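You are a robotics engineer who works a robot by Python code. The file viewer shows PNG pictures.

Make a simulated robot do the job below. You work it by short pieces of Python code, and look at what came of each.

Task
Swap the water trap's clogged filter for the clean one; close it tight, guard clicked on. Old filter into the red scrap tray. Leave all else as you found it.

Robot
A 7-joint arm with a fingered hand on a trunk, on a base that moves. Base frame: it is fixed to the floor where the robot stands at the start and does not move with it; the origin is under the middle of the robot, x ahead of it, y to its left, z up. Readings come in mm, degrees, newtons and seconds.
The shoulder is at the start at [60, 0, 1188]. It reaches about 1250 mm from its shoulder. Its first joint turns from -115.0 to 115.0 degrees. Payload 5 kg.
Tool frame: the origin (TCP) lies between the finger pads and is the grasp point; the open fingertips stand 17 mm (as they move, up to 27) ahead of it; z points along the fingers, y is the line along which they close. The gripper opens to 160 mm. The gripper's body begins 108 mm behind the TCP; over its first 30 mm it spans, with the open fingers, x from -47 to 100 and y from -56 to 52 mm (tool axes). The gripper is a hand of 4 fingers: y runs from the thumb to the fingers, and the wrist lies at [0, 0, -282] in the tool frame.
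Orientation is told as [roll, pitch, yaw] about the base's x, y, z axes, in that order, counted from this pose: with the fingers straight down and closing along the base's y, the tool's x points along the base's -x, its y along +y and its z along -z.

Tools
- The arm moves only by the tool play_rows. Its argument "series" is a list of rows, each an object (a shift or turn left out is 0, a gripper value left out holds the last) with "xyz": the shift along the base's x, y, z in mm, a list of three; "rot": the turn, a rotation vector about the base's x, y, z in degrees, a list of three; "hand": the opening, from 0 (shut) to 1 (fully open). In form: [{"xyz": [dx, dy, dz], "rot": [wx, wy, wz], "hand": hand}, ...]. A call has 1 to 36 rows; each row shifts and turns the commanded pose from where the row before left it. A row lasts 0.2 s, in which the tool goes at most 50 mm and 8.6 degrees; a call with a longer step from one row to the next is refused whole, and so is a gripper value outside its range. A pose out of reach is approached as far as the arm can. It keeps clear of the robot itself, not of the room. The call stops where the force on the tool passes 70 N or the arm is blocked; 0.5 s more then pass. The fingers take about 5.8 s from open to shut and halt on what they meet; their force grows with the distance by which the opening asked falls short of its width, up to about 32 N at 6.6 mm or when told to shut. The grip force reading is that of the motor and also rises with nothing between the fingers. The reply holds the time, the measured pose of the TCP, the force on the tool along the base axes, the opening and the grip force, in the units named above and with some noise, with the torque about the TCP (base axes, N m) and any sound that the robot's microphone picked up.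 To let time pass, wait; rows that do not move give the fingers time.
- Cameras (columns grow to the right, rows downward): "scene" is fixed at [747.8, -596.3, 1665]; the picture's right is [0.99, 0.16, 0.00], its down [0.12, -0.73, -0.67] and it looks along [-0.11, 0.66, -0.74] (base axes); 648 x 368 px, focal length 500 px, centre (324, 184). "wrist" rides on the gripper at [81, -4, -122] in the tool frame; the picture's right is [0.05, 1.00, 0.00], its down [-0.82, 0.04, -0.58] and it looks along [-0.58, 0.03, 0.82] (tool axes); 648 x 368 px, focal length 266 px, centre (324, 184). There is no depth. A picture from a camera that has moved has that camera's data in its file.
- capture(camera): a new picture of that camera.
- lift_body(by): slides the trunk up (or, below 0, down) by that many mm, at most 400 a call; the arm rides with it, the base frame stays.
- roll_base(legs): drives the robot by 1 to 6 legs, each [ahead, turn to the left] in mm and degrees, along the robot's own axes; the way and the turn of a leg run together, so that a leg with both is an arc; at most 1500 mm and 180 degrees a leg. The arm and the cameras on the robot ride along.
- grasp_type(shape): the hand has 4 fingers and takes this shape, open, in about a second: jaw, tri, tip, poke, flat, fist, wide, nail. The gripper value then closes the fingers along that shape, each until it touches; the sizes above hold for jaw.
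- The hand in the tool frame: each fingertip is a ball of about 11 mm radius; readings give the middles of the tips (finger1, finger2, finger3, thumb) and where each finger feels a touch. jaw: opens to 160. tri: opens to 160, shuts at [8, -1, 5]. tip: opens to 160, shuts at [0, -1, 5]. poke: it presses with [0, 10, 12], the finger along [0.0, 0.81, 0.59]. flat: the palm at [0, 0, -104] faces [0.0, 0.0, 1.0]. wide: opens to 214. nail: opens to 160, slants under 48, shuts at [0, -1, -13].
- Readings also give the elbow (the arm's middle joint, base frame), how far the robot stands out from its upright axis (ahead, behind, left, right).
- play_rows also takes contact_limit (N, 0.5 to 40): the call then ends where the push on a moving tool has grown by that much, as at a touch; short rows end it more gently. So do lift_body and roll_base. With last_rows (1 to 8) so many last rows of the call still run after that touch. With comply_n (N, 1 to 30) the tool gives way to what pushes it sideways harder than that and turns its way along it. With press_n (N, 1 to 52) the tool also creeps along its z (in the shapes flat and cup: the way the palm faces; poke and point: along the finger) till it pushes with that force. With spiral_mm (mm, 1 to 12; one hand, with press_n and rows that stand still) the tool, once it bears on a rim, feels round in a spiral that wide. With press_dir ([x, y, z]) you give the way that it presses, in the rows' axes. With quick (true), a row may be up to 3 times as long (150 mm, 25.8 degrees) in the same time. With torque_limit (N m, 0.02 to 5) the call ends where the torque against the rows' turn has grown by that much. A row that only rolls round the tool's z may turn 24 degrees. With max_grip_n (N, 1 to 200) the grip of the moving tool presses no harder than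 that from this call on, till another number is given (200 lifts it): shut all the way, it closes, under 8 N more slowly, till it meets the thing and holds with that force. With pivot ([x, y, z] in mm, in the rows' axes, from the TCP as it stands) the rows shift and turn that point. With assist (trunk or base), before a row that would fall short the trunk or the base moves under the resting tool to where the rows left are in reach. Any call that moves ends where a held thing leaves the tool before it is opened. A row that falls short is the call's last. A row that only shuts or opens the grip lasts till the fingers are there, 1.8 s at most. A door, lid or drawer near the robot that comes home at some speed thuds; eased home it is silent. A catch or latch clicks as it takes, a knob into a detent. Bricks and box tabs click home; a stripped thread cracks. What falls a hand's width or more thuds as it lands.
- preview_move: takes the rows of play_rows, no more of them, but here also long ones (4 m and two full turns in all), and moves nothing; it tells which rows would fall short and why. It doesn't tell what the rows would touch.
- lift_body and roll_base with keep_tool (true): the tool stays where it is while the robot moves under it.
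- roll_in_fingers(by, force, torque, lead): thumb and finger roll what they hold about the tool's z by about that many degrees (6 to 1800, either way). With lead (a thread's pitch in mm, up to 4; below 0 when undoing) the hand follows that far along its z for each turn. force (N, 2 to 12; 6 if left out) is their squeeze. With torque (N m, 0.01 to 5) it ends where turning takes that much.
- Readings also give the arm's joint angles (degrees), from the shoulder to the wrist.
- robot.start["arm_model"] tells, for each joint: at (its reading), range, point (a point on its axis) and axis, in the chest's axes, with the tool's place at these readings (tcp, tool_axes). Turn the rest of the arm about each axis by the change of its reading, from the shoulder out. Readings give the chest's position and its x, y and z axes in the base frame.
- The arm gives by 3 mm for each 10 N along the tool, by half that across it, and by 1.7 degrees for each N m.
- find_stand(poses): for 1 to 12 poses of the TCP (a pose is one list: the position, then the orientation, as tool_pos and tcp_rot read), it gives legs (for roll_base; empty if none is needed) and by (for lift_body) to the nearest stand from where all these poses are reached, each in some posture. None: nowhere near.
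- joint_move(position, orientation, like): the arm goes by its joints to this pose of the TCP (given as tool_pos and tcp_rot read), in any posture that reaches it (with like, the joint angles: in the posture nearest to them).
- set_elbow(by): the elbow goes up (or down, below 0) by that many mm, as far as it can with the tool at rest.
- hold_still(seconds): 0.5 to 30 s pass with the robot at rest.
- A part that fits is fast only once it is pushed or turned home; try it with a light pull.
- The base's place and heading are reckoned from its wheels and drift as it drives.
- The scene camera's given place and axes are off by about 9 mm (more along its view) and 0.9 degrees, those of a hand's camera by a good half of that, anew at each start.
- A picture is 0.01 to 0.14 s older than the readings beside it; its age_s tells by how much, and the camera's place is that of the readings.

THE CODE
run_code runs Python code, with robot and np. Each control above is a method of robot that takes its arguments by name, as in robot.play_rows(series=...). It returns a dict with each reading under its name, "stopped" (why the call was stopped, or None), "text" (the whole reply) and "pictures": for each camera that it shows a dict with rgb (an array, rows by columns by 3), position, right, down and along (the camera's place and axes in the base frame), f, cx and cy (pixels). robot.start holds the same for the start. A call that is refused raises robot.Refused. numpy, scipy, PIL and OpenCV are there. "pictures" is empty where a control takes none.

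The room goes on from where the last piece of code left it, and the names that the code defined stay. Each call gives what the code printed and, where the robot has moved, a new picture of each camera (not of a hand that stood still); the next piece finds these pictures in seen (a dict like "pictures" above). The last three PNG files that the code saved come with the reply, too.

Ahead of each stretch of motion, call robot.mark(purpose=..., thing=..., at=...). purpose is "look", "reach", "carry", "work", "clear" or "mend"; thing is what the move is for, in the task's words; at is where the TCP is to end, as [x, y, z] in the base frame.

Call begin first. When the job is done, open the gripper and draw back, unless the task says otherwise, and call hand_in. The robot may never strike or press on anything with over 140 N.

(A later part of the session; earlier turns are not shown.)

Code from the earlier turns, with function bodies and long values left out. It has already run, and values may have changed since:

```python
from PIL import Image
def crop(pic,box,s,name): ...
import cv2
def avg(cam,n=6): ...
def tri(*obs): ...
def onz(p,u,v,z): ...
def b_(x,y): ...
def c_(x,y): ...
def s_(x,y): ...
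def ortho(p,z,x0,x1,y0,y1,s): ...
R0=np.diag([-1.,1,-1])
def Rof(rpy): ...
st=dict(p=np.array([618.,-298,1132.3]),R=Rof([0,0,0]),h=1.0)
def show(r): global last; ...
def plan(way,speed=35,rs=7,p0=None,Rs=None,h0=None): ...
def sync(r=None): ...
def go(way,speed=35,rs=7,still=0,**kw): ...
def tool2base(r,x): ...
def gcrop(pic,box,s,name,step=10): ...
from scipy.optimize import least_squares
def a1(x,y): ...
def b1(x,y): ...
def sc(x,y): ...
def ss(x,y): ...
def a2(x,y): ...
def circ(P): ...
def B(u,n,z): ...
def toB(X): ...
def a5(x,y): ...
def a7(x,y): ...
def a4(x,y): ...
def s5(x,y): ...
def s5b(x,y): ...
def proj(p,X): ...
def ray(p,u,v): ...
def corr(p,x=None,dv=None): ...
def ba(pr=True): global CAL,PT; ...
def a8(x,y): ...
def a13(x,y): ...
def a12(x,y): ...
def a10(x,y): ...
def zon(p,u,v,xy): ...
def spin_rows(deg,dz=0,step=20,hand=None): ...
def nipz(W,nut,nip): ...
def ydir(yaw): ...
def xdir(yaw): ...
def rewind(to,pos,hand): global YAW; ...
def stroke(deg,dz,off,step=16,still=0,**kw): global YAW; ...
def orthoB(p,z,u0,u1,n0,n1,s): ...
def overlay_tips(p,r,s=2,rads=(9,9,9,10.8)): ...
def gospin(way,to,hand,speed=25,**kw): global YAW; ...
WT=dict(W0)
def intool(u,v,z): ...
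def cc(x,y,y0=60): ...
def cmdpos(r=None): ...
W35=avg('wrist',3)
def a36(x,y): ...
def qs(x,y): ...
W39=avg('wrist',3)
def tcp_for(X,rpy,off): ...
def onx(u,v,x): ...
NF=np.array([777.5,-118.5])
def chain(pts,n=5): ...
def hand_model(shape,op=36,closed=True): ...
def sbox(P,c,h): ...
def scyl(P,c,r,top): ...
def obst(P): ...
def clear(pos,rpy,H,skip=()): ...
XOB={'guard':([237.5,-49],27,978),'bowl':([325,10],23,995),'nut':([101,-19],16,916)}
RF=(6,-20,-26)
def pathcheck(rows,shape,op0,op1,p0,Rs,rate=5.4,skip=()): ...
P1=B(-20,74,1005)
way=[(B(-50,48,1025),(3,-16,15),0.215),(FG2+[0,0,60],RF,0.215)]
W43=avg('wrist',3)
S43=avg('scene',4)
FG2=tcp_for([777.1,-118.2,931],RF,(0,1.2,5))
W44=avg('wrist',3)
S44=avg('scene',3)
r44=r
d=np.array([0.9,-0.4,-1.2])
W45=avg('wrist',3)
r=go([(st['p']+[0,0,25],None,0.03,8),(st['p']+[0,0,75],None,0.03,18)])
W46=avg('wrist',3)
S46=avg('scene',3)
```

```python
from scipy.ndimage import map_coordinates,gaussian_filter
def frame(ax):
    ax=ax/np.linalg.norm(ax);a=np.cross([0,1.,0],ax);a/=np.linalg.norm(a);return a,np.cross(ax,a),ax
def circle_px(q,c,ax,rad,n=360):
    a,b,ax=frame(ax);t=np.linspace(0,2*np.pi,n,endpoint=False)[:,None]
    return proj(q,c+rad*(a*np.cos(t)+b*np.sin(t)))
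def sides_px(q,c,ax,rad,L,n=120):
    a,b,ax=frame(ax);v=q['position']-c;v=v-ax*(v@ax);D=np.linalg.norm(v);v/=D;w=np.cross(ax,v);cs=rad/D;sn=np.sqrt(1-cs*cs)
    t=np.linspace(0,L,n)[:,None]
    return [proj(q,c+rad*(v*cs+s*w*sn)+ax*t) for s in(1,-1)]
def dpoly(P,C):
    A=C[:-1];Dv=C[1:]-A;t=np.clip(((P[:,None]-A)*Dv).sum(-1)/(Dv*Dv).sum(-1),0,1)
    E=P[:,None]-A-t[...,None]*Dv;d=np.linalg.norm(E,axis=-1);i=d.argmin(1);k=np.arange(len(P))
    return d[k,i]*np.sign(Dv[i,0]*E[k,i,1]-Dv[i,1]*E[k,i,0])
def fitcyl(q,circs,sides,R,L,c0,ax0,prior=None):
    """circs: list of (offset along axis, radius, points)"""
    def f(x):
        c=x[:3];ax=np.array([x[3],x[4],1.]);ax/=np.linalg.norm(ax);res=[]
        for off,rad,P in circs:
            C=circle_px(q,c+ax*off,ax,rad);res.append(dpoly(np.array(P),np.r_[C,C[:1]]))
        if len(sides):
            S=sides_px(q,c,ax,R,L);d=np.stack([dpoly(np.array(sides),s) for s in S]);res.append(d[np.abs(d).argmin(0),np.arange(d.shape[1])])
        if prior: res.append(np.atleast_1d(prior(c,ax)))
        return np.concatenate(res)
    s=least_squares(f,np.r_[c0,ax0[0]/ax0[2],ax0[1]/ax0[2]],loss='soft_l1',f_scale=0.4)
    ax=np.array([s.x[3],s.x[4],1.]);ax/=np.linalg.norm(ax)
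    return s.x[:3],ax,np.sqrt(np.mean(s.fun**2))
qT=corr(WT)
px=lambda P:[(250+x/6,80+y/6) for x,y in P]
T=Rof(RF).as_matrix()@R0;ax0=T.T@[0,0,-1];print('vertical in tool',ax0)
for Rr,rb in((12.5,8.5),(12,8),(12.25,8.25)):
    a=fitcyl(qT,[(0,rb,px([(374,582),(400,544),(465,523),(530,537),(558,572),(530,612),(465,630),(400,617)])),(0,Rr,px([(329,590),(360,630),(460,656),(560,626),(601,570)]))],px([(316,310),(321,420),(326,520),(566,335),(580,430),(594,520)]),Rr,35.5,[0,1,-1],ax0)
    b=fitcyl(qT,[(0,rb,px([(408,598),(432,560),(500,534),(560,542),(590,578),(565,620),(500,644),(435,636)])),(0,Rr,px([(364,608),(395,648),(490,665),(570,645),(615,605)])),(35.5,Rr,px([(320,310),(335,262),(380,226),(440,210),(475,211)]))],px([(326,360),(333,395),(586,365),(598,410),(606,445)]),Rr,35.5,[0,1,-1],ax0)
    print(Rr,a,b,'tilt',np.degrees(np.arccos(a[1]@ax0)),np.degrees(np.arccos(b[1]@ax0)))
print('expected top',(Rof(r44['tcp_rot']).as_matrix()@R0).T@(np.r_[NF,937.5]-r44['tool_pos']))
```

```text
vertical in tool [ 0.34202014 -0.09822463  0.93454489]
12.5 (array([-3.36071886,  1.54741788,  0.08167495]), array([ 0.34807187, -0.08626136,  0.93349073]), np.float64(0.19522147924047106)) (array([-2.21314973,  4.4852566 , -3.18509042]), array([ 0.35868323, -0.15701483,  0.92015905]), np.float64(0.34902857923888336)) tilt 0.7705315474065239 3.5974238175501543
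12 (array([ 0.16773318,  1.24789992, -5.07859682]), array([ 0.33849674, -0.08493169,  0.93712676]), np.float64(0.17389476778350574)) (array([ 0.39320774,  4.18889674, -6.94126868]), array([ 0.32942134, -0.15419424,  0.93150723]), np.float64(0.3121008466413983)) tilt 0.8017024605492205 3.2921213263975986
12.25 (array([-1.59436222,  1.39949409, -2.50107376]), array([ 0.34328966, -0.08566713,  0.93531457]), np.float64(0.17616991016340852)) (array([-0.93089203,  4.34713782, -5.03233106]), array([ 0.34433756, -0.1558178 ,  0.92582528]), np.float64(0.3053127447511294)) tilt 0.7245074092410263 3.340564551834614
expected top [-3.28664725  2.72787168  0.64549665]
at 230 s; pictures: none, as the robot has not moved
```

```python
AX=np.array([699.0,-82.6])
def orient_for(ax,yaw):
    s=least_squares(lambda x:(Rof((x[0],x[1],yaw)).as_matrix()@R0@ax)[:2],[0,0]);return (float(s.x[0]),float(s.x[1]),yaw)
fc=np.array([-2.25,4.5,-2.9]);fa=np.array([0.353,-0.162,0.921]);fa/=np.linalg.norm(fa)
RI=orient_for(fa,40);FI=tcp_for([*AX,992.6],RI,fc);print(RI,FI)
XOB.pop('new');print(clear(FI,RI,hand_model('jaw',36),('stud',)))
way=[(st['p']+[-8,4,40],(7,-20,-12),0.03),(FI+[0,0,68],RI,0.03),(FI+[0,0,54],RI,0.03,7)]
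rows,_=plan(way,speed=14,rs=6);print(robot.preview_move(series=rows)['text'])
r=go(way,speed=14,rs=6);YAW=40
W47=avg('wrist',3);S47=avg('scene',4);r47=r
def draw(p,items,box,s,name,gam=0.7):
    q=corr(p);im=Image.fromarray(p['rgb']).crop(box);im=np.array(im.resize((im.width*s,im.height*s),Image.BICUBIC));im=(255*(im/255.)**gam).astype(np.uint8)
    for c,ax,rad,col in items:
        for uv in circle_px(q,np.array(c,float),np.array(ax,float),rad,36):
            cv2.circle(im,(int((uv[0]-box[0])*s),int((uv[1]-box[1])*s)),1,col,-1)
    Image.fromarray(im).save(name)
DN=[0,0,-1.];GR=(0,255,0);CY=(0,255,255)
def trapitems():return [([*AX,964],DN,27,GR),([*AX,1002.4],DN,2,GR),(PT['boltR'],DN,4.2,GR),(PT['boltL'],DN,4.2,GR)]
def helditems(r,c,a,R,L):
    A=Rof(r['tcp_rot']).as_matrix()@R0@a;return [(tool2base(r,c),A,R,CY),(tool2base(r,c+a*L),A,R,CY)]
it=trapitems()+helditems(r,fc,fa,12.5,35.5)
draw(W47,it,(240,20,420,200),6,'a.png');draw(S47,it,(300,180,390,290),9,'b.png')
print(tool2base(r,fc+fa*35.5))
```

```text
(9.976036422937009, -20.680718116192406, 40) [700.89693964 -86.13797597 988.40394876]
(2.4, 'collar', 13.1, 'body')
every row is in reach
fingertips at the last pose, as now bent (base frame): [[673.0, -94.0, 1030.0], [687.0, -66.0, 1039.0], [716.0, -58.0, 1051.0], [714.0, -98.0, 1037.0]]
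clock: 233.3
tool_pos: [701.6, -84.6, 1042.4]
tcp_rot: [10.0, -21.0, 40.0]
contact_force: [0.3, 0.0, -0.7]
torque: [0.0, 0.0, -0.03]
opening: 11.9
gripper_force: 11.5
shape: jaw
fingertips: [[29.4, 10.9, 3.8], [-0.4, 22.4, 7.3], [-28.9, 9.4, 3.8], [-1.0, -20.2, 4.4]]
touch: [-, [-0.3, 14.0, 5.8], -, [-0.3, -9.7, 5.6]]
joint angles: [60.5, 43.9, 59.8, 108.0, -21.4, 42.4, -127.6]
joints allow a turn about the tool's z of: [360.0, -80.0]
[ 699.82827696  -80.94080701 1011.10264922]
at 233 s; pictures: scene, wrist, a.png, b.png
```

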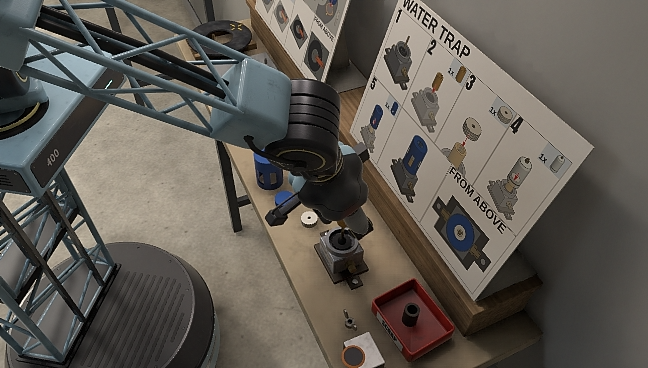

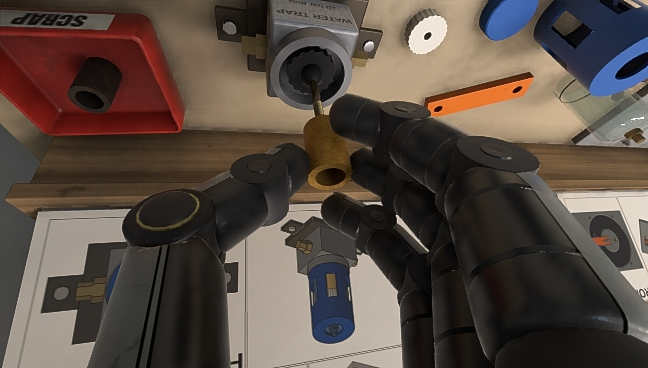

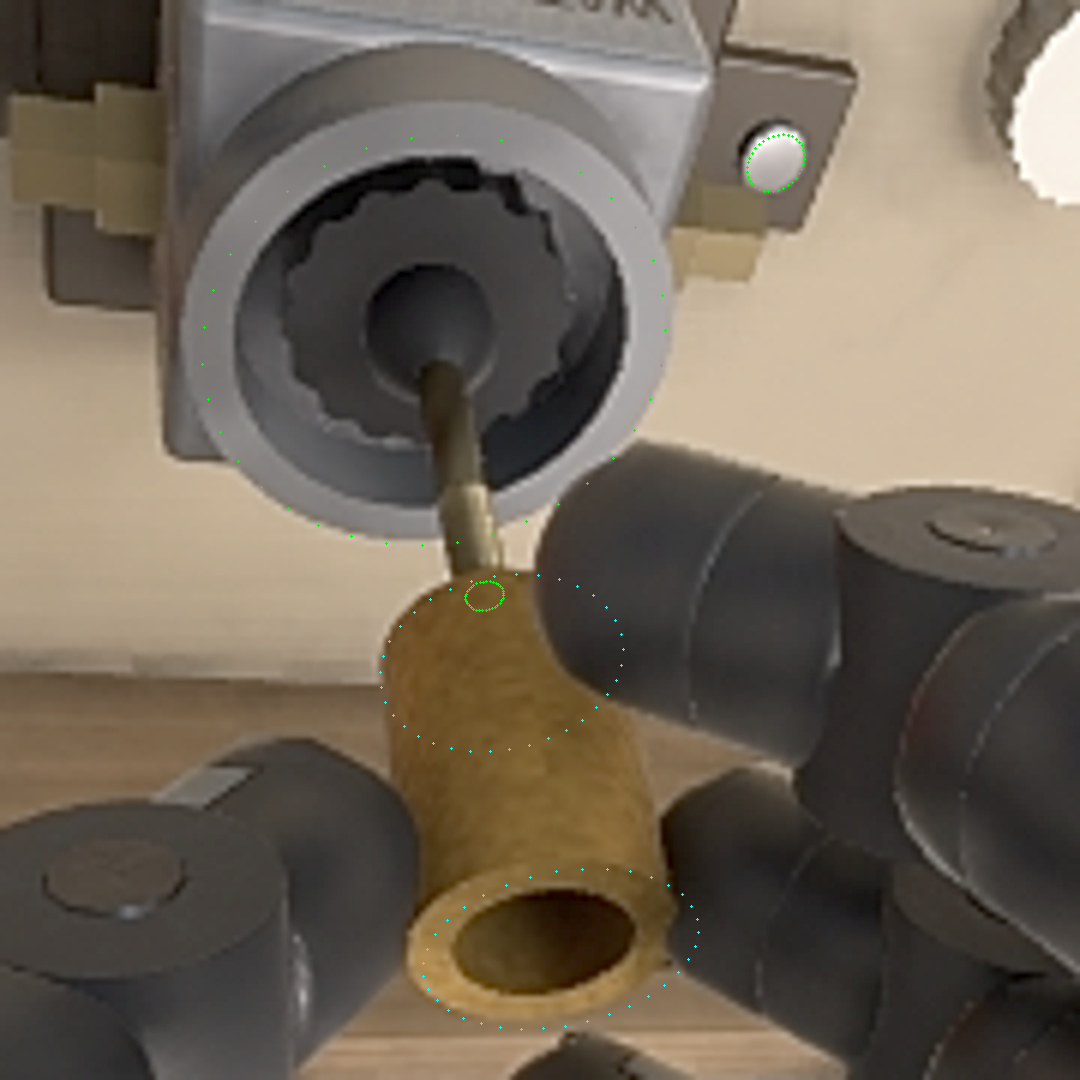

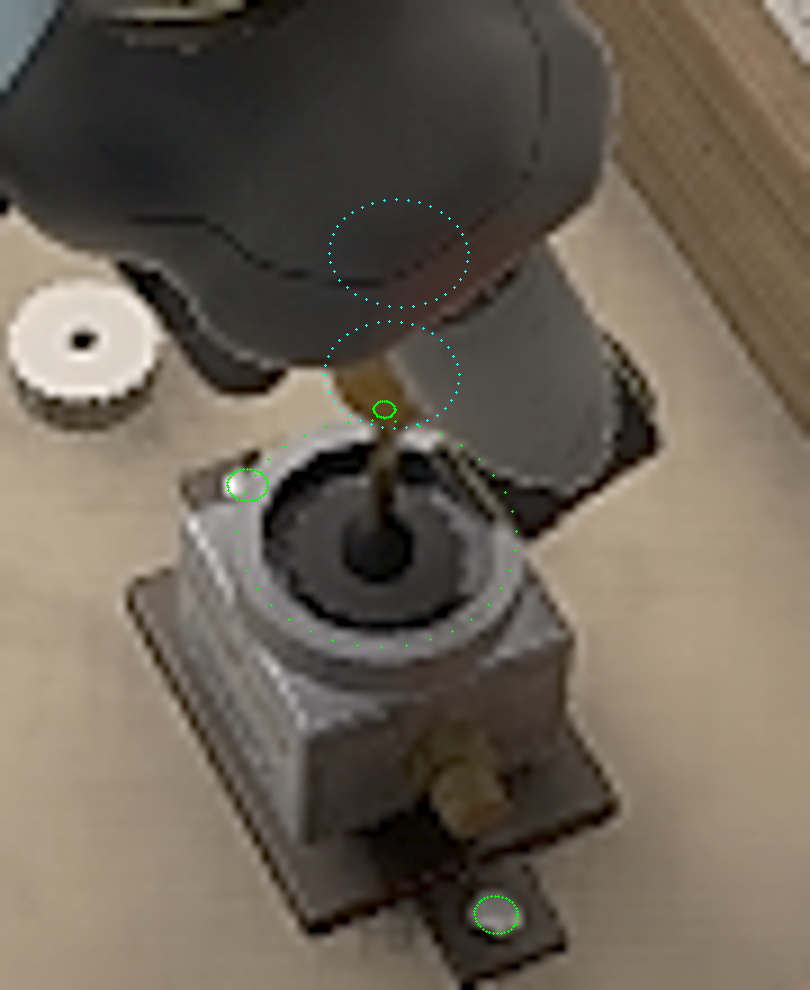

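```python
px=lambda P:[(240+x/6,20+y/6) for x,y in P]
b=fitcyl(qT,[(0,8.5,px([(453,952),(478,912),(545,890),(605,898),(636,935),(608,974),(540,996),(478,987)])),(0,12.5,px([(408,958),(440,1000),(535,1021),(620,998),(662,962)])),(35.5,12.5,px([(380,665),(396,618),(440,585),(490,571),(530,571)]))],px([(386,730),(391,775),(641,725),(650,765),(657,800)]),12.5,35.5,fc,fa,prior=lambda c,a:(c[2]+2.9)/0.7)
print(b)
fc=b[0];fa=b[1]-[0.005,0.008,0];fa/=np.linalg.norm(fa)
RI=orient_for(fa,40);FI=tcp_for([*AX,992.6],RI,fc);print(RI,FI)
robot.mark(purpose="carry",thing="clean filter",at=FI.tolist())
r=go([(FI+[0,0,44],RI,0.03,3.5),(FI+[0,0,12],RI,0.03,5),(FI+[0,0,-4],RI,0.03,1.6)],contact_limit=3.5)
W48=avg('wrist',3);S48=avg('scene',4);r48=r
it=trapitems()+helditems(r,fc,fa,12.5,35.5)
draw(W48,it,(240,50,420,230),6,'a.png')
print(tool2base(r,fc))
```

```text
(array([-2.25205539,  3.17974995, -2.35526362]), array([ 0.35024299, -0.11985202,  0.92895928]), np.float64(0.32797941900710875))
(7.8363476396260685, -20.212411218065427, 40) [699.93175581 -85.51106961 989.22548747]
clock: 237.9
tool_pos: [700.0, -84.7, 990.0]
tcp_rot: [7.7, -20.3, 40.1]
contact_force: [0.0, -2.4, 1.2]
torque: [-0.04, 0.0, 0.01]
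opening: 11.9
gripper_force: 11.9
shape: jaw
fingertips: [[29.4, 10.9, 3.8], [-0.4, 22.4, 7.3], [-28.9, 9.4, 3.8], [-1.0, -20.2, 4.4]]
touch: [-, [0.3, 14.3, 5.5], -, [-0.3, -9.4, 5.9]]
joint angles: [57.1, 45.5, 54.7, 110.4, -25.5, 35.9, -125.4]
joints allow a turn about the tool's z of: [360.0, -80.0]
stopped in row 21: the force on the tool changed by as much as was asked; the commanded pose now lies on the row's line, as far along as the tool got
[699.05677056 -81.78734829 993.36995671]
at 238 s; pictures: scene, wrist, a.png
```

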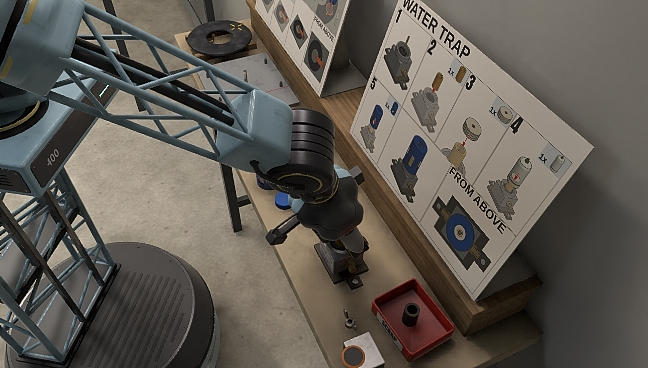

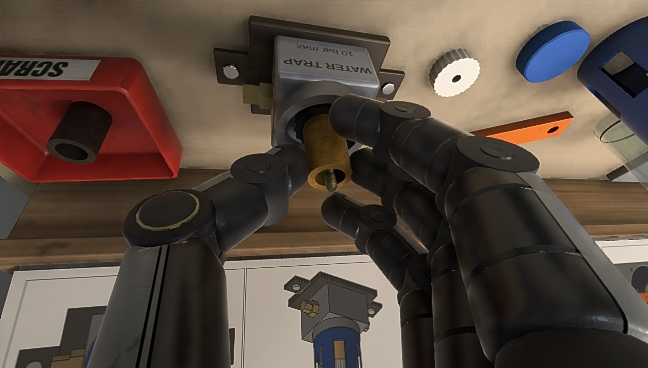

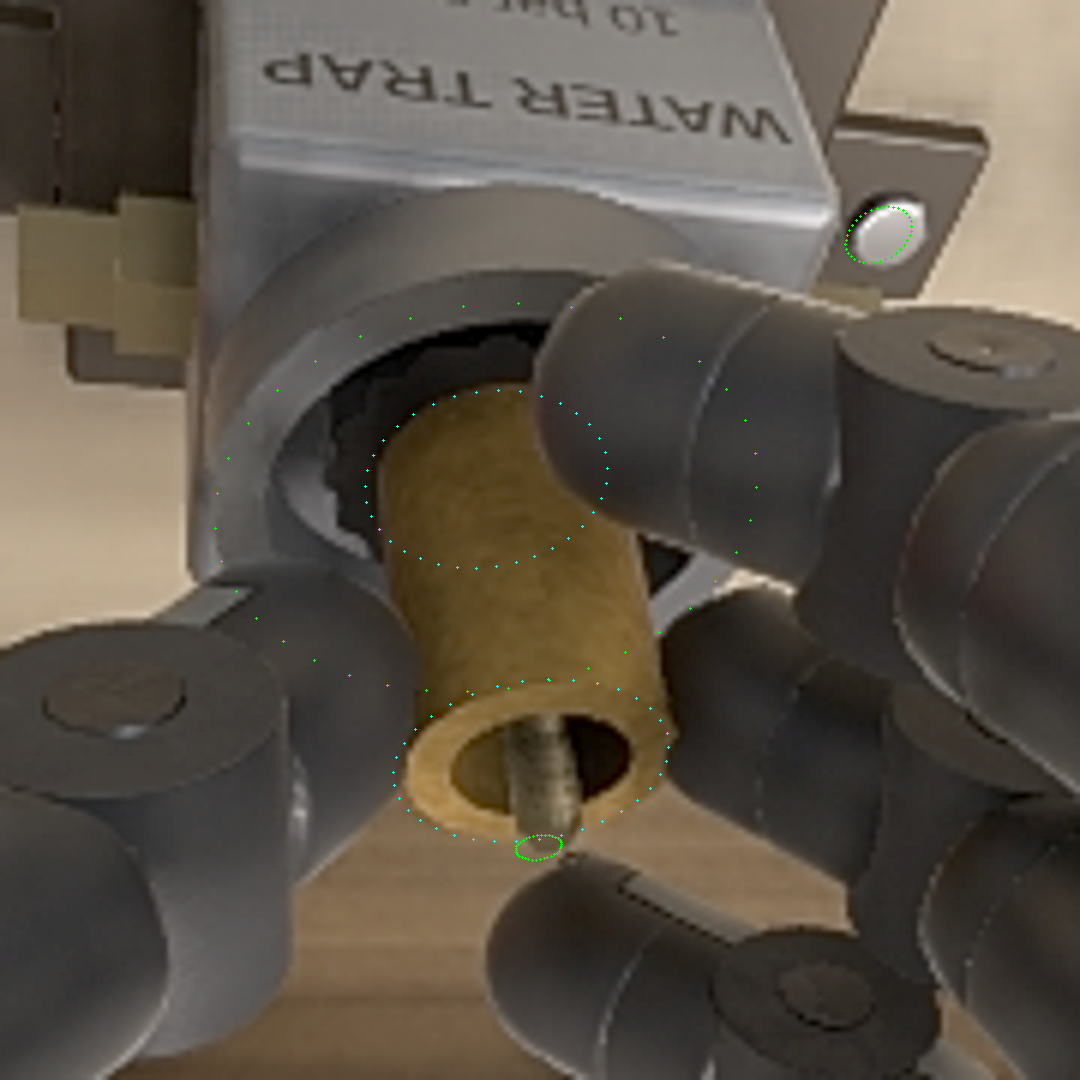

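```python
st['R']=Rof(RI);cp=cmdpos();print(cp);st['p']=np.r_[FI[:2],cp[2]]
d=np.array([0,-0.6,-1.2])
r=robot.play_rows(series=[dict(xyz=d.tolist()),dict(),dict()]);show(r);st['p']=st['p']+d
robot.mark(purpose="clear",thing="clean filter",at=B(30,-8,1045).tolist())
r=robot.play_rows(series=[dict(hand=0.25)]);show(r);st['h']=0.25
r=go([(st['p']+[0,0,42],None,0.25,12),(B(30,-8,1048),(0,0,60),0.25)],speed=14,rs=6);YAW=60
W49=avg('wrist',4);S49=avg('scene',5);r49=r
it=[([*AX,961.5],DN,29,GR),([*AX,1002.4],DN,2,GR),([*AX,992.6],DN,12.5,CY),([*AX,992.6],DN,8.5,CY),([*AX,957],DN,12.5,CY)]
draw(W49,it,(200,40,360,200),6,'a.png');draw(S49,it,(300,190,390,290),9,'b.png')
```

```text
[700.28091357 -85.04965632 989.43814062]
clock: 238.6
tool_pos: [699.9, -85.1, 989.6]
tcp_rot: [7.7, -20.3, 40.1]
contact_force: [-0.3, -1.0, 2.2]
mean force: [-0.72, -1.16, 2.06]
torque: [0.02, -0.01, 0.0]
opening: 11.9
gripper_force: 12.6
shape: jaw
fingertips: [[29.4, 10.9, 3.8], [-0.4, 22.4, 7.3], [-28.9, 9.4, 3.8], [-1.0, -20.2, 4.4]]
touch: [-, [-0.2, 13.5, 6.1], -, [0.4, -10.3, 6.6]]
joint angles: [57.1, 45.5, 54.7, 110.4, -25.6, 35.9, -125.4]
joints allow a turn about the tool's z of: [360.0, -80.0]
clock: 240.3
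tool_pos: [700.5, -84.6, 988.1]
tcp_rot: [7.7, -20.3, 40.1]
contact_force: [0.2, -0.5, -0.5]
mean force: [0.13, -0.51, 0.9]
torque: [-0.02, -0.01, -0.02]
opening: 39.7
gripper_force: 0.1
shape: jaw
fingertips: [[30.0, 29.5, 5.4], [0.4, 30.9, 7.2], [-30.2, 31.1, 5.4], [-0.7, -33.1, 3.9]]
joint angles: [57.0, 45.6, 54.7, 110.4, -25.6, 35.9, -125.4]
joints allow a turn about the tool's z of: [360.0, -80.0]
clock: 242.8
tool_pos: [677.4, -61.3, 1047.3]
tcp_rot: [0.0, -0.1, 60.1]
contact_force: [0.5, 0.1, 0.0]
torque: [0.0, -0.02, -0.03]
opening: 39.9
gripper_force: 0.1
shape: jaw
fingertips: [[30.0, 29.5, 5.4], [0.4, 30.9, 7.2], [-30.2, 31.1, 5.4], [-0.7, -33.1, 3.9]]
joint angles: [45.1, 36.3, 52.3, 108.0, -35.3, 53.3, -126.0]
joints allow a turn about the tool's z of: [360.0, -70.0]
at 243 s; pictures: scene, wrist, a.png, b.png
```

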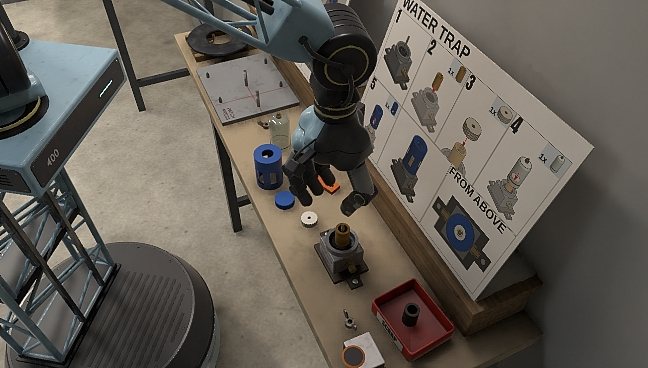

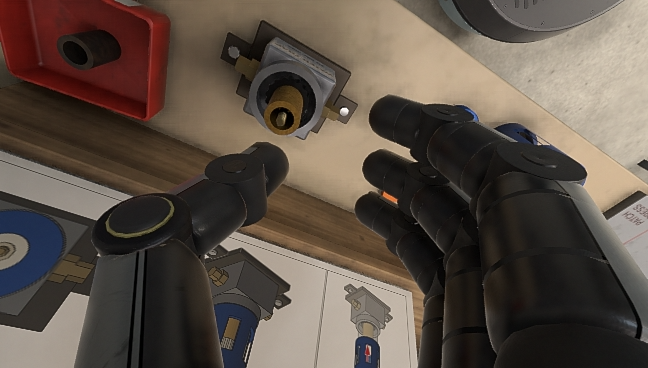

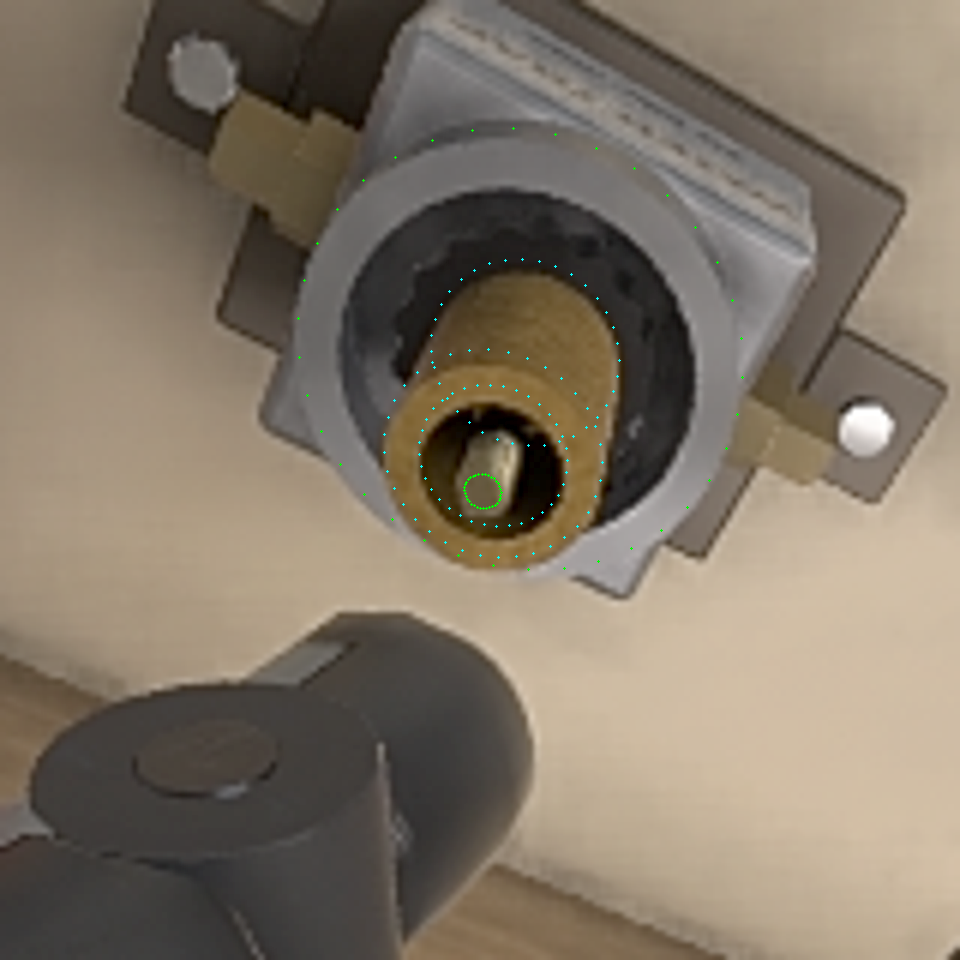

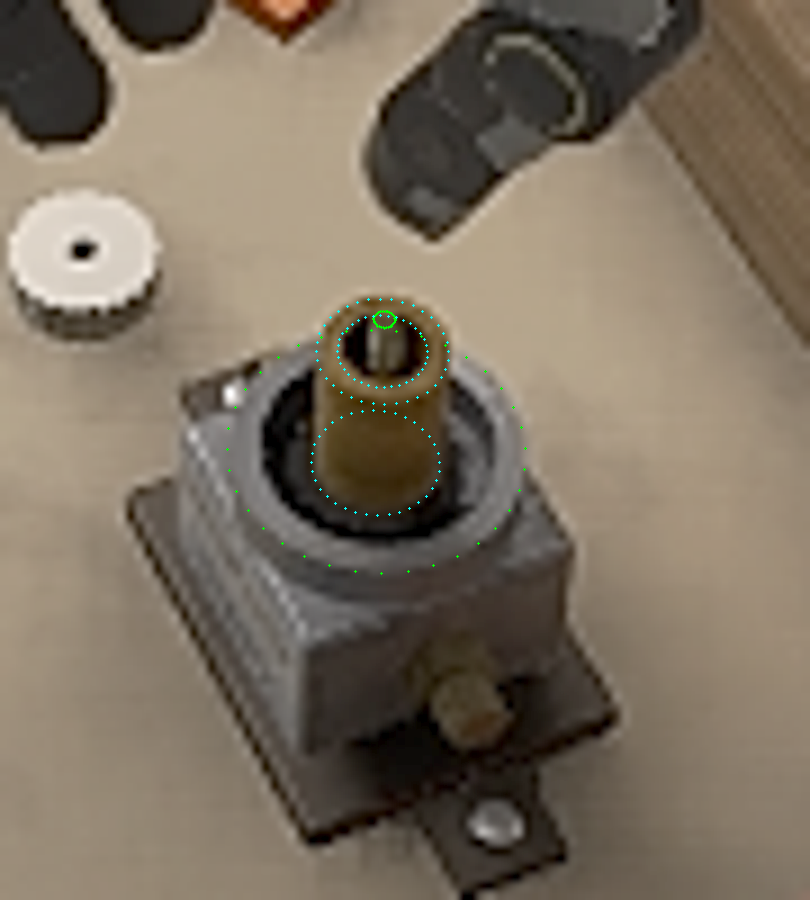

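```python
NU=np.array([626.9,-8.8])
robot.mark(purpose="reach",thing="filter's nut",at=[*NU,906])
r=robot.grasp_type(shape='nail');show(r);st['h']=1
r=go([(B(85,-17,1030),(0,0,82),0.275),([*NU,962],(0,0,88),0.275)],speed=8,rs=4);YAW=88
W50=avg('wrist',4);S50=avg('scene',4);r50=r
crop(W50,(190,60,490,280),4,'a.png');crop(S50,(230,140,370,280),7,'b.png')
```

```text
clock: 243.7
tool_pos: [677.6, -61.1, 1047.2]
tcp_rot: [0.0, -0.1, 60.1]
contact_force: [0.5, -0.2, 0.1]
torque: [0.0, -0.01, 0.01]
opening: 160.0
gripper_force: 0.0
shape: nail
fingertips: [[29.8, 116.1, -8.0], [-0.3, 89.3, 6.7], [-30.4, 115.0, -7.0], [0.5, -90.2, 6.4]]
joint angles: [45.0, 36.3, 52.3, 108.0, -35.3, 53.3, -126.0]
clock: 247.8
tool_pos: [628.0, -7.8, 962.1]
tcp_rot: [0.3, 0.0, 87.9]
contact_force: [-0.8, -0.3, 0.3]
torque: [0.01, -0.03, -0.02]
opening: 41.9
gripper_force: 0.1
shape: nail
fingertips: [[30.1, 124.0, -14.9], [0.0, 31.9, -11.8], [-30.4, 121.5, -12.5], [-0.7, -35.0, -12.7]]
joint angles: [41.9, 41.0, 52.4, 117.7, -47.0, 45.3, -138.3]
joints allow a turn about the tool's z of: [360.0, -50.0]
at 248 s; pictures: scene, wrist, a.png, b.png
```

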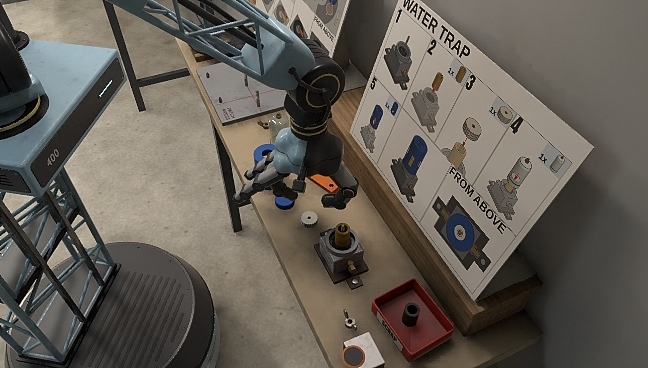

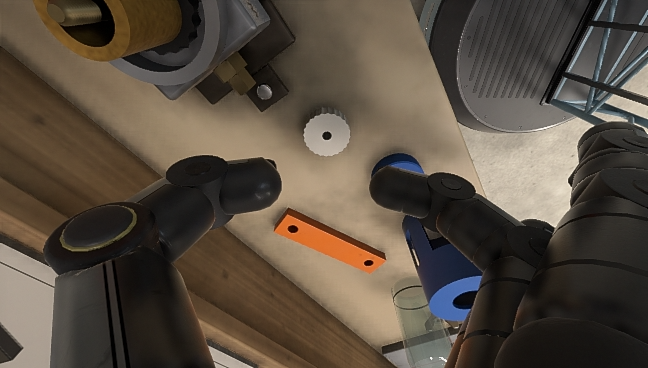

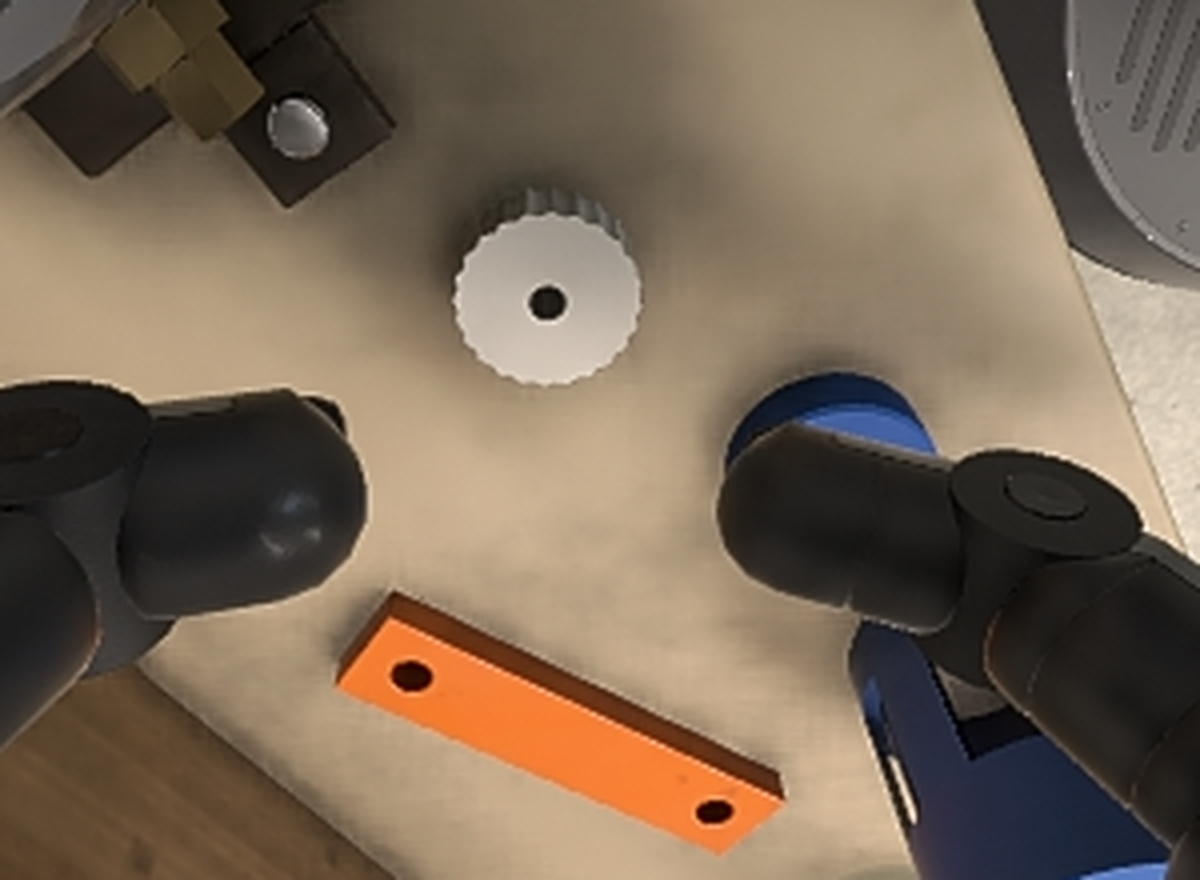

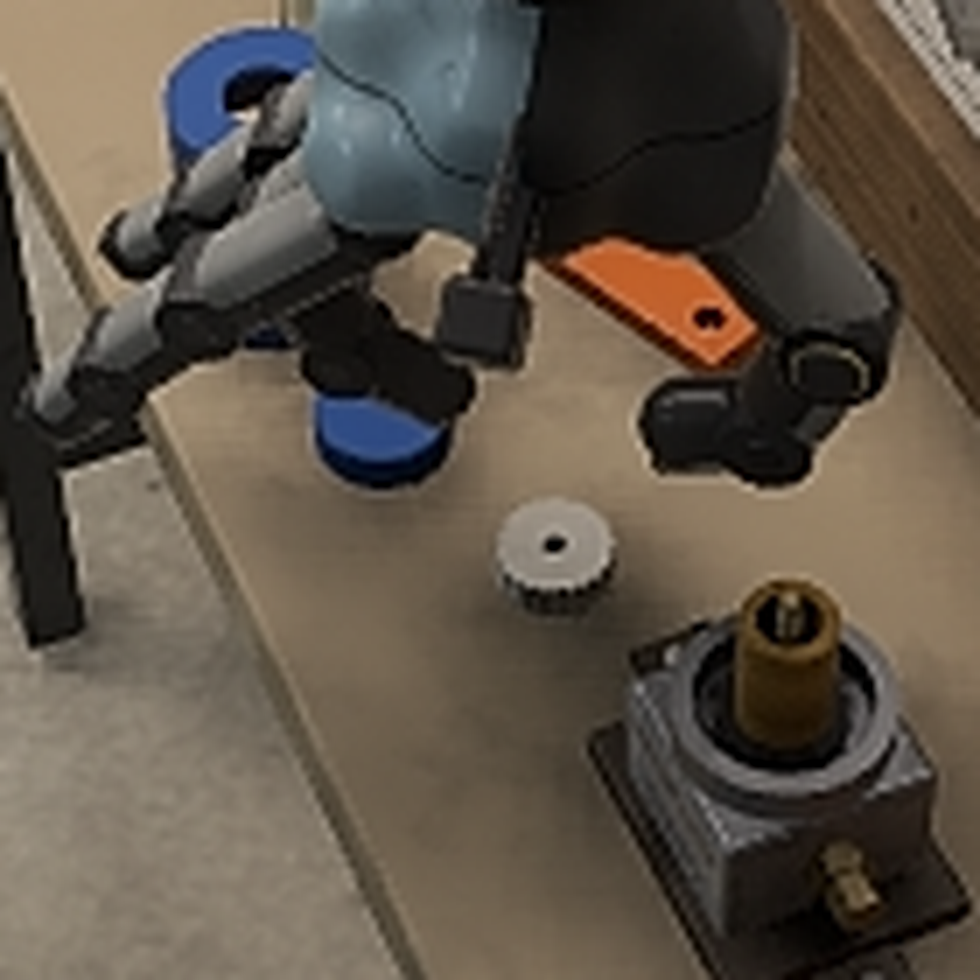

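```python
X=tri((corr(W50),190+547/4,60+303/4),(corr(W35),230+506/5,70+468/5),(corr(W39),431,102),(corr(W47),428,35.5),(corr(W48),457,78.5),qs(233,383));print(X)
NU=X[0][:2]
NG=np.r_[NU,897]+0.3*ydir(88)
r=go([(NG+[0,0,20],None,0.275,5),(NG,None,0.275,1.5)],contact_limit=2.5)
W51=avg('wrist',4);S51=avg('scene',4);r51=r
crop(W51,(230,100,430,260),5,'a.png');crop(S51,(250,160,370,280),7,'b.png')
```

```text
(array([626.2,  -6.1, 912.8]), [0.4, 1.0, 1.5, 1.1, 1.5, 0.1])
clock: 253.1
tool_pos: [626.9, -4.2, 899.8]
tcp_rot: [0.3, 0.0, 87.9]
contact_force: [-0.6, -0.2, 1.0]
torque: [0.02, 0.03, 0.01]
opening: 42.7
gripper_force: 0.0
shape: nail
fingertips: [[30.1, 124.0, -14.9], [0.0, 31.9, -11.8], [-30.4, 121.5, -12.5], [-0.6, -34.3, -13.7]]
touch: [-, [1.0, 26.5, -0.7], -, [-0.1, -35.4, -0.7]]
joint angles: [37.2, 45.3, 46.2, 118.4, -52.9, 40.0, -133.3]
joints allow a turn about the tool's z of: [360.0, -50.0]
stopped in row 24: the force on the tool changed by as much as was asked; the commanded pose now lies on the row's line, as far along as the tool got
at 253 s; pictures: scene, wrist, a.png, b.png
```

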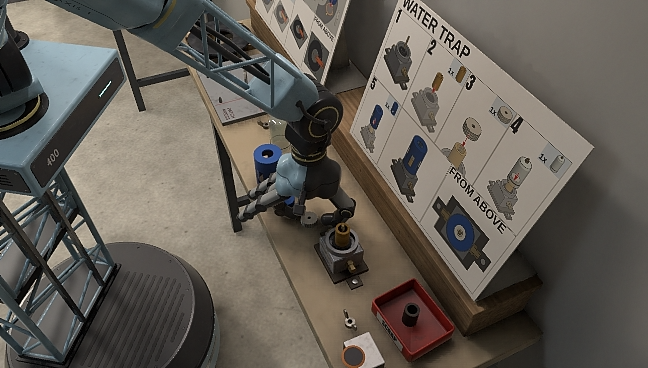

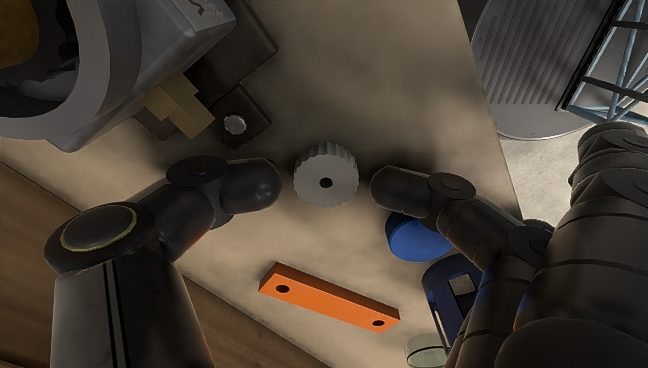

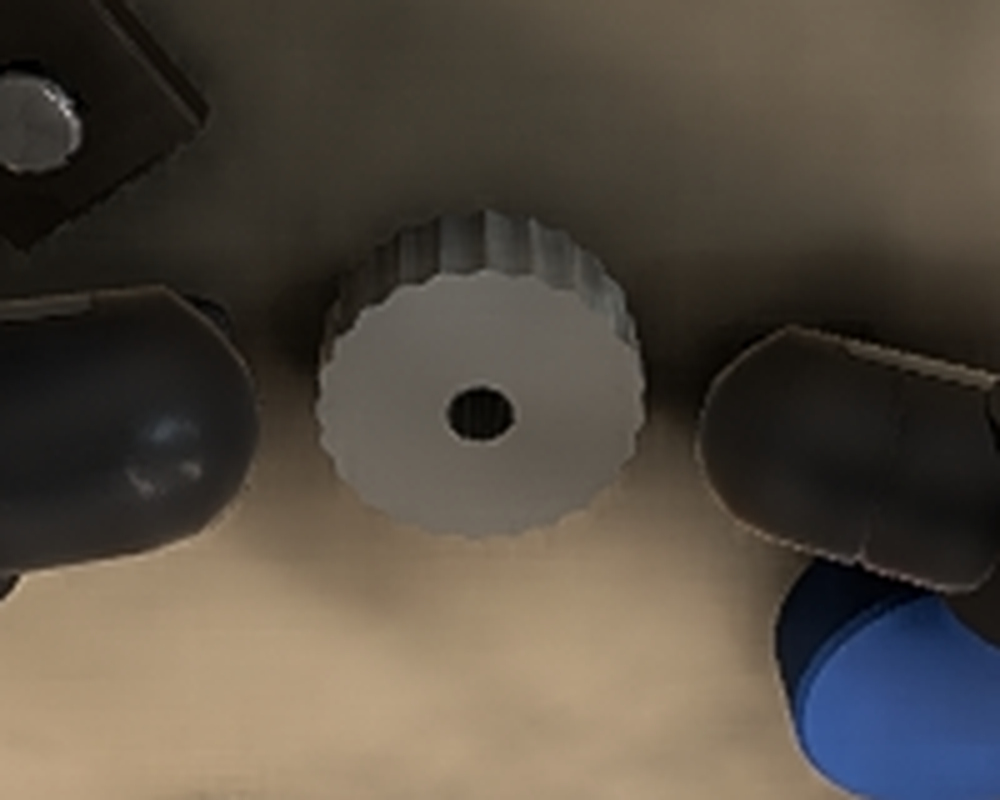

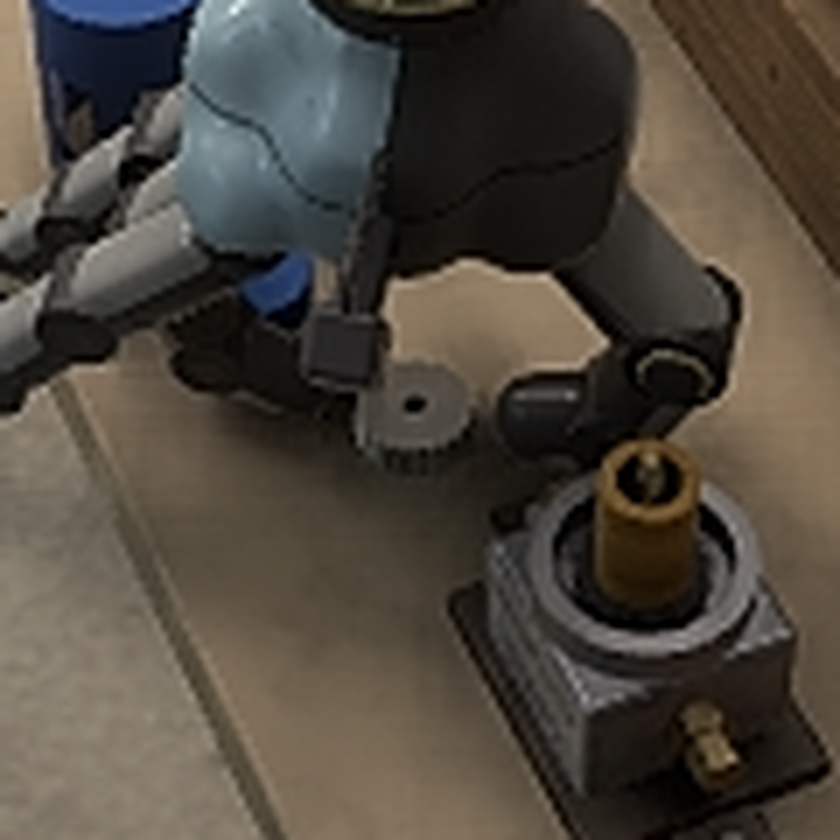

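```python
for z in(-11,-12,-13,-14,-15):print(z,intool(230+481/5,100+415/5,z),np.linalg.norm(intool(230+316/5,100+410/5,z)-intool(230+647/5,100+405/5,z)),intool(230+485/5,100+270/5,z),[intool(230+487/5,100+210/5,z+h)[0] for h in(11,12,13,14)])
print('thumb front',onx(230+260/5,100+420/5,0),'finger front',onx(230+699/5,100+440/5,0),'thumb nail',onx(230+230/5,100+318/5,0),onx(230+205/5,100+298/5,4))
print('joints',onx(196,165,11.5),onx(452,183,10))
def gam(p,box,s,name,g=0.55):
    im=Image.fromarray(p['rgb']).crop(box);im=np.array(im.resize((im.width*s,im.height*s),Image.BICUBIC));Image.fromarray((255*(im/255.)**g).astype(np.uint8)).save(name)
gam(avg('wrist',8),(200,125,460,235),6,'a.png');gam(avg('scene',10),(265,195,345,240),14,'b.png')
```

```text
-11 [  0.2   0.4 -11. ] 33.465952847633076 [ 17.   -0.1 -11. ] [np.float64(17.7), np.float64(17.2), np.float64(16.7), np.float64(16.2)]
-12 [  0.9   0.4 -12. ] 33.166549413528074 [ 17.5  -0.1 -12. ] [np.float64(18.2), np.float64(17.7), np.float64(17.2), np.float64(16.7)]
-13 [  1.6   0.3 -13. ] 32.86715685908959 [ 18.1  -0.2 -13. ] [np.float64(18.7), np.float64(18.2), np.float64(17.7), np.float64(17.2)]
-14 [  2.4   0.3 -14. ] 32.56777548436491 [ 18.7  -0.2 -14. ] [np.float64(19.2), np.float64(18.7), np.float64(18.2), np.float64(17.7)]
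-15 [  3.1   0.2 -15. ] 32.26840560052511 [ 19.2  -0.3 -15. ] [np.float64(19.7), np.float64(19.2), np.float64(18.7), np.float64(18.2)]
thumb front [  0.  -21.7 -12.9] finger front [  0.   22.4 -13.7] thumb nail [  0.  -27.4   6.2] [  4.  -29.5   3.6]
joints [ 11.5 -60.1 -16.3] [ 10.   58.1 -21.1]
at 253 s; pictures: a.png, b.png
```

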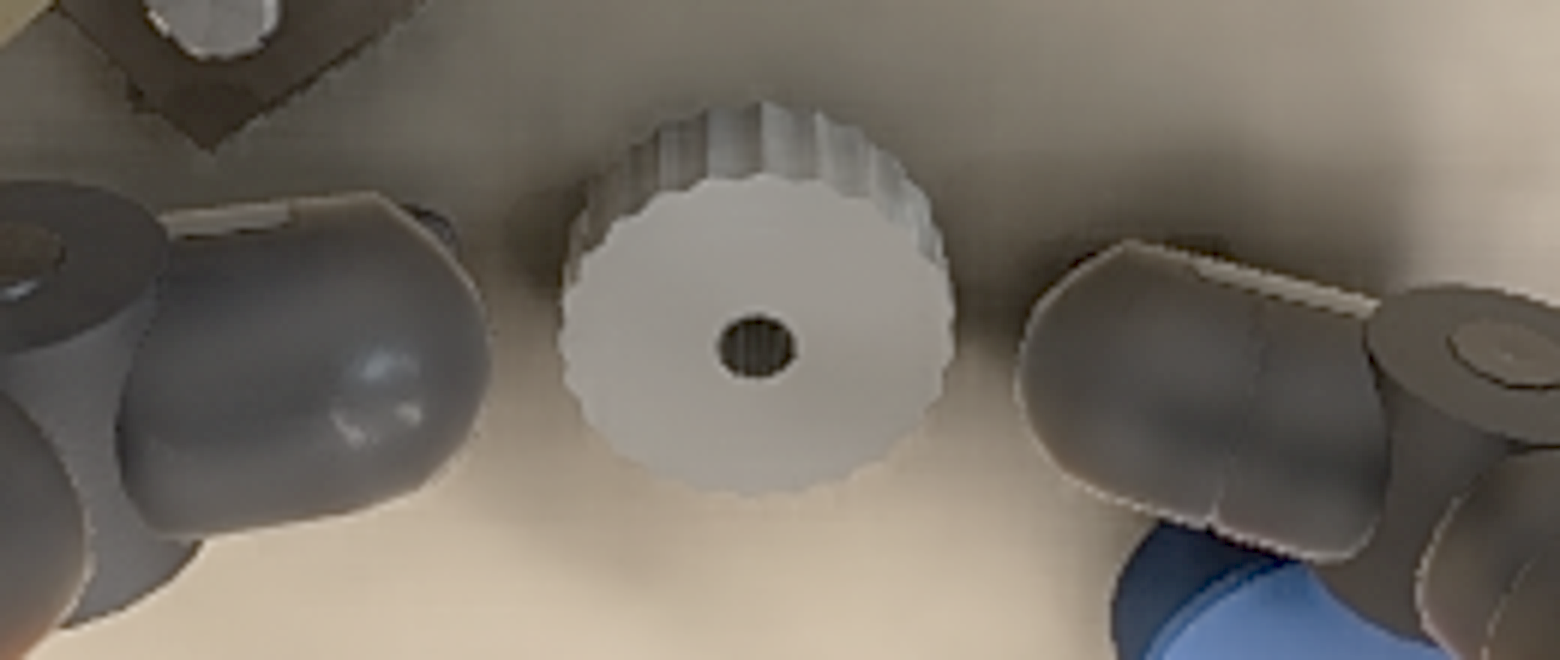

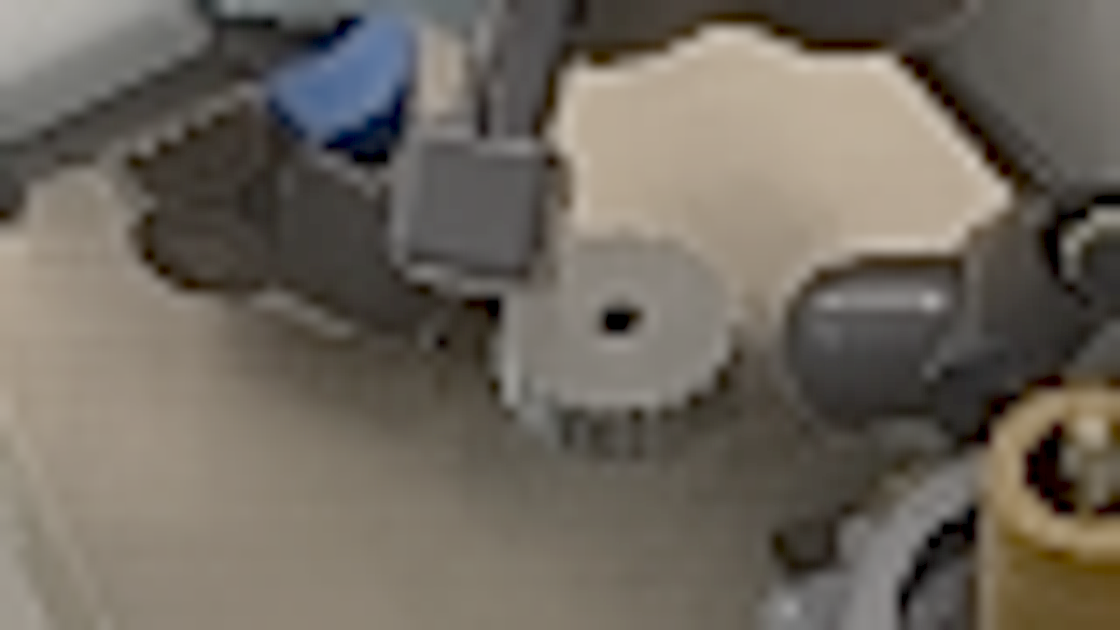

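```python
d=1.8*xdir(88)
r=robot.play_rows(series=[dict(xyz=d.tolist()),dict(hand=0.15),dict(),dict()],max_grip_n=6,press_n=3);show(r);st['h']=0.15
W52=avg('wrist',6);r52=r
gam(W52,(200,125,460,235),6,'a.png');gam(avg('scene',6),(265,195,345,240),14,'b.png')
```

```text
clock: 255.2
tool_pos: [624.4, -6.1, 899.2]
tcp_rot: [1.2, -0.3, 88.0]
contact_force: [-2.6, 0.2, 5.3]
mean force: [-2.02, 0.03, 4.8]
torque: [0.23, 0.68, 0.06]
opening: 26.4
gripper_force: 6.4
shape: nail
fingertips: [[29.6, 104.7, 0.0], [0.0, 22.7, -11.6], [-30.7, 115.5, -5.4], [-0.5, -27.1, -13.7]]
touch: [-, [0.8, 13.8, -11.9], [-30.4, 114.4, 1.6], [-0.8, -17.1, -12.8]]
joint angles: [37.8, 45.9, 46.8, 117.8, -51.9, 41.2, -134.7]
joints allow a turn about the tool's z of: [360.0, -50.0]
at 255 s; pictures: scene, wrist, a.png, b.png
```

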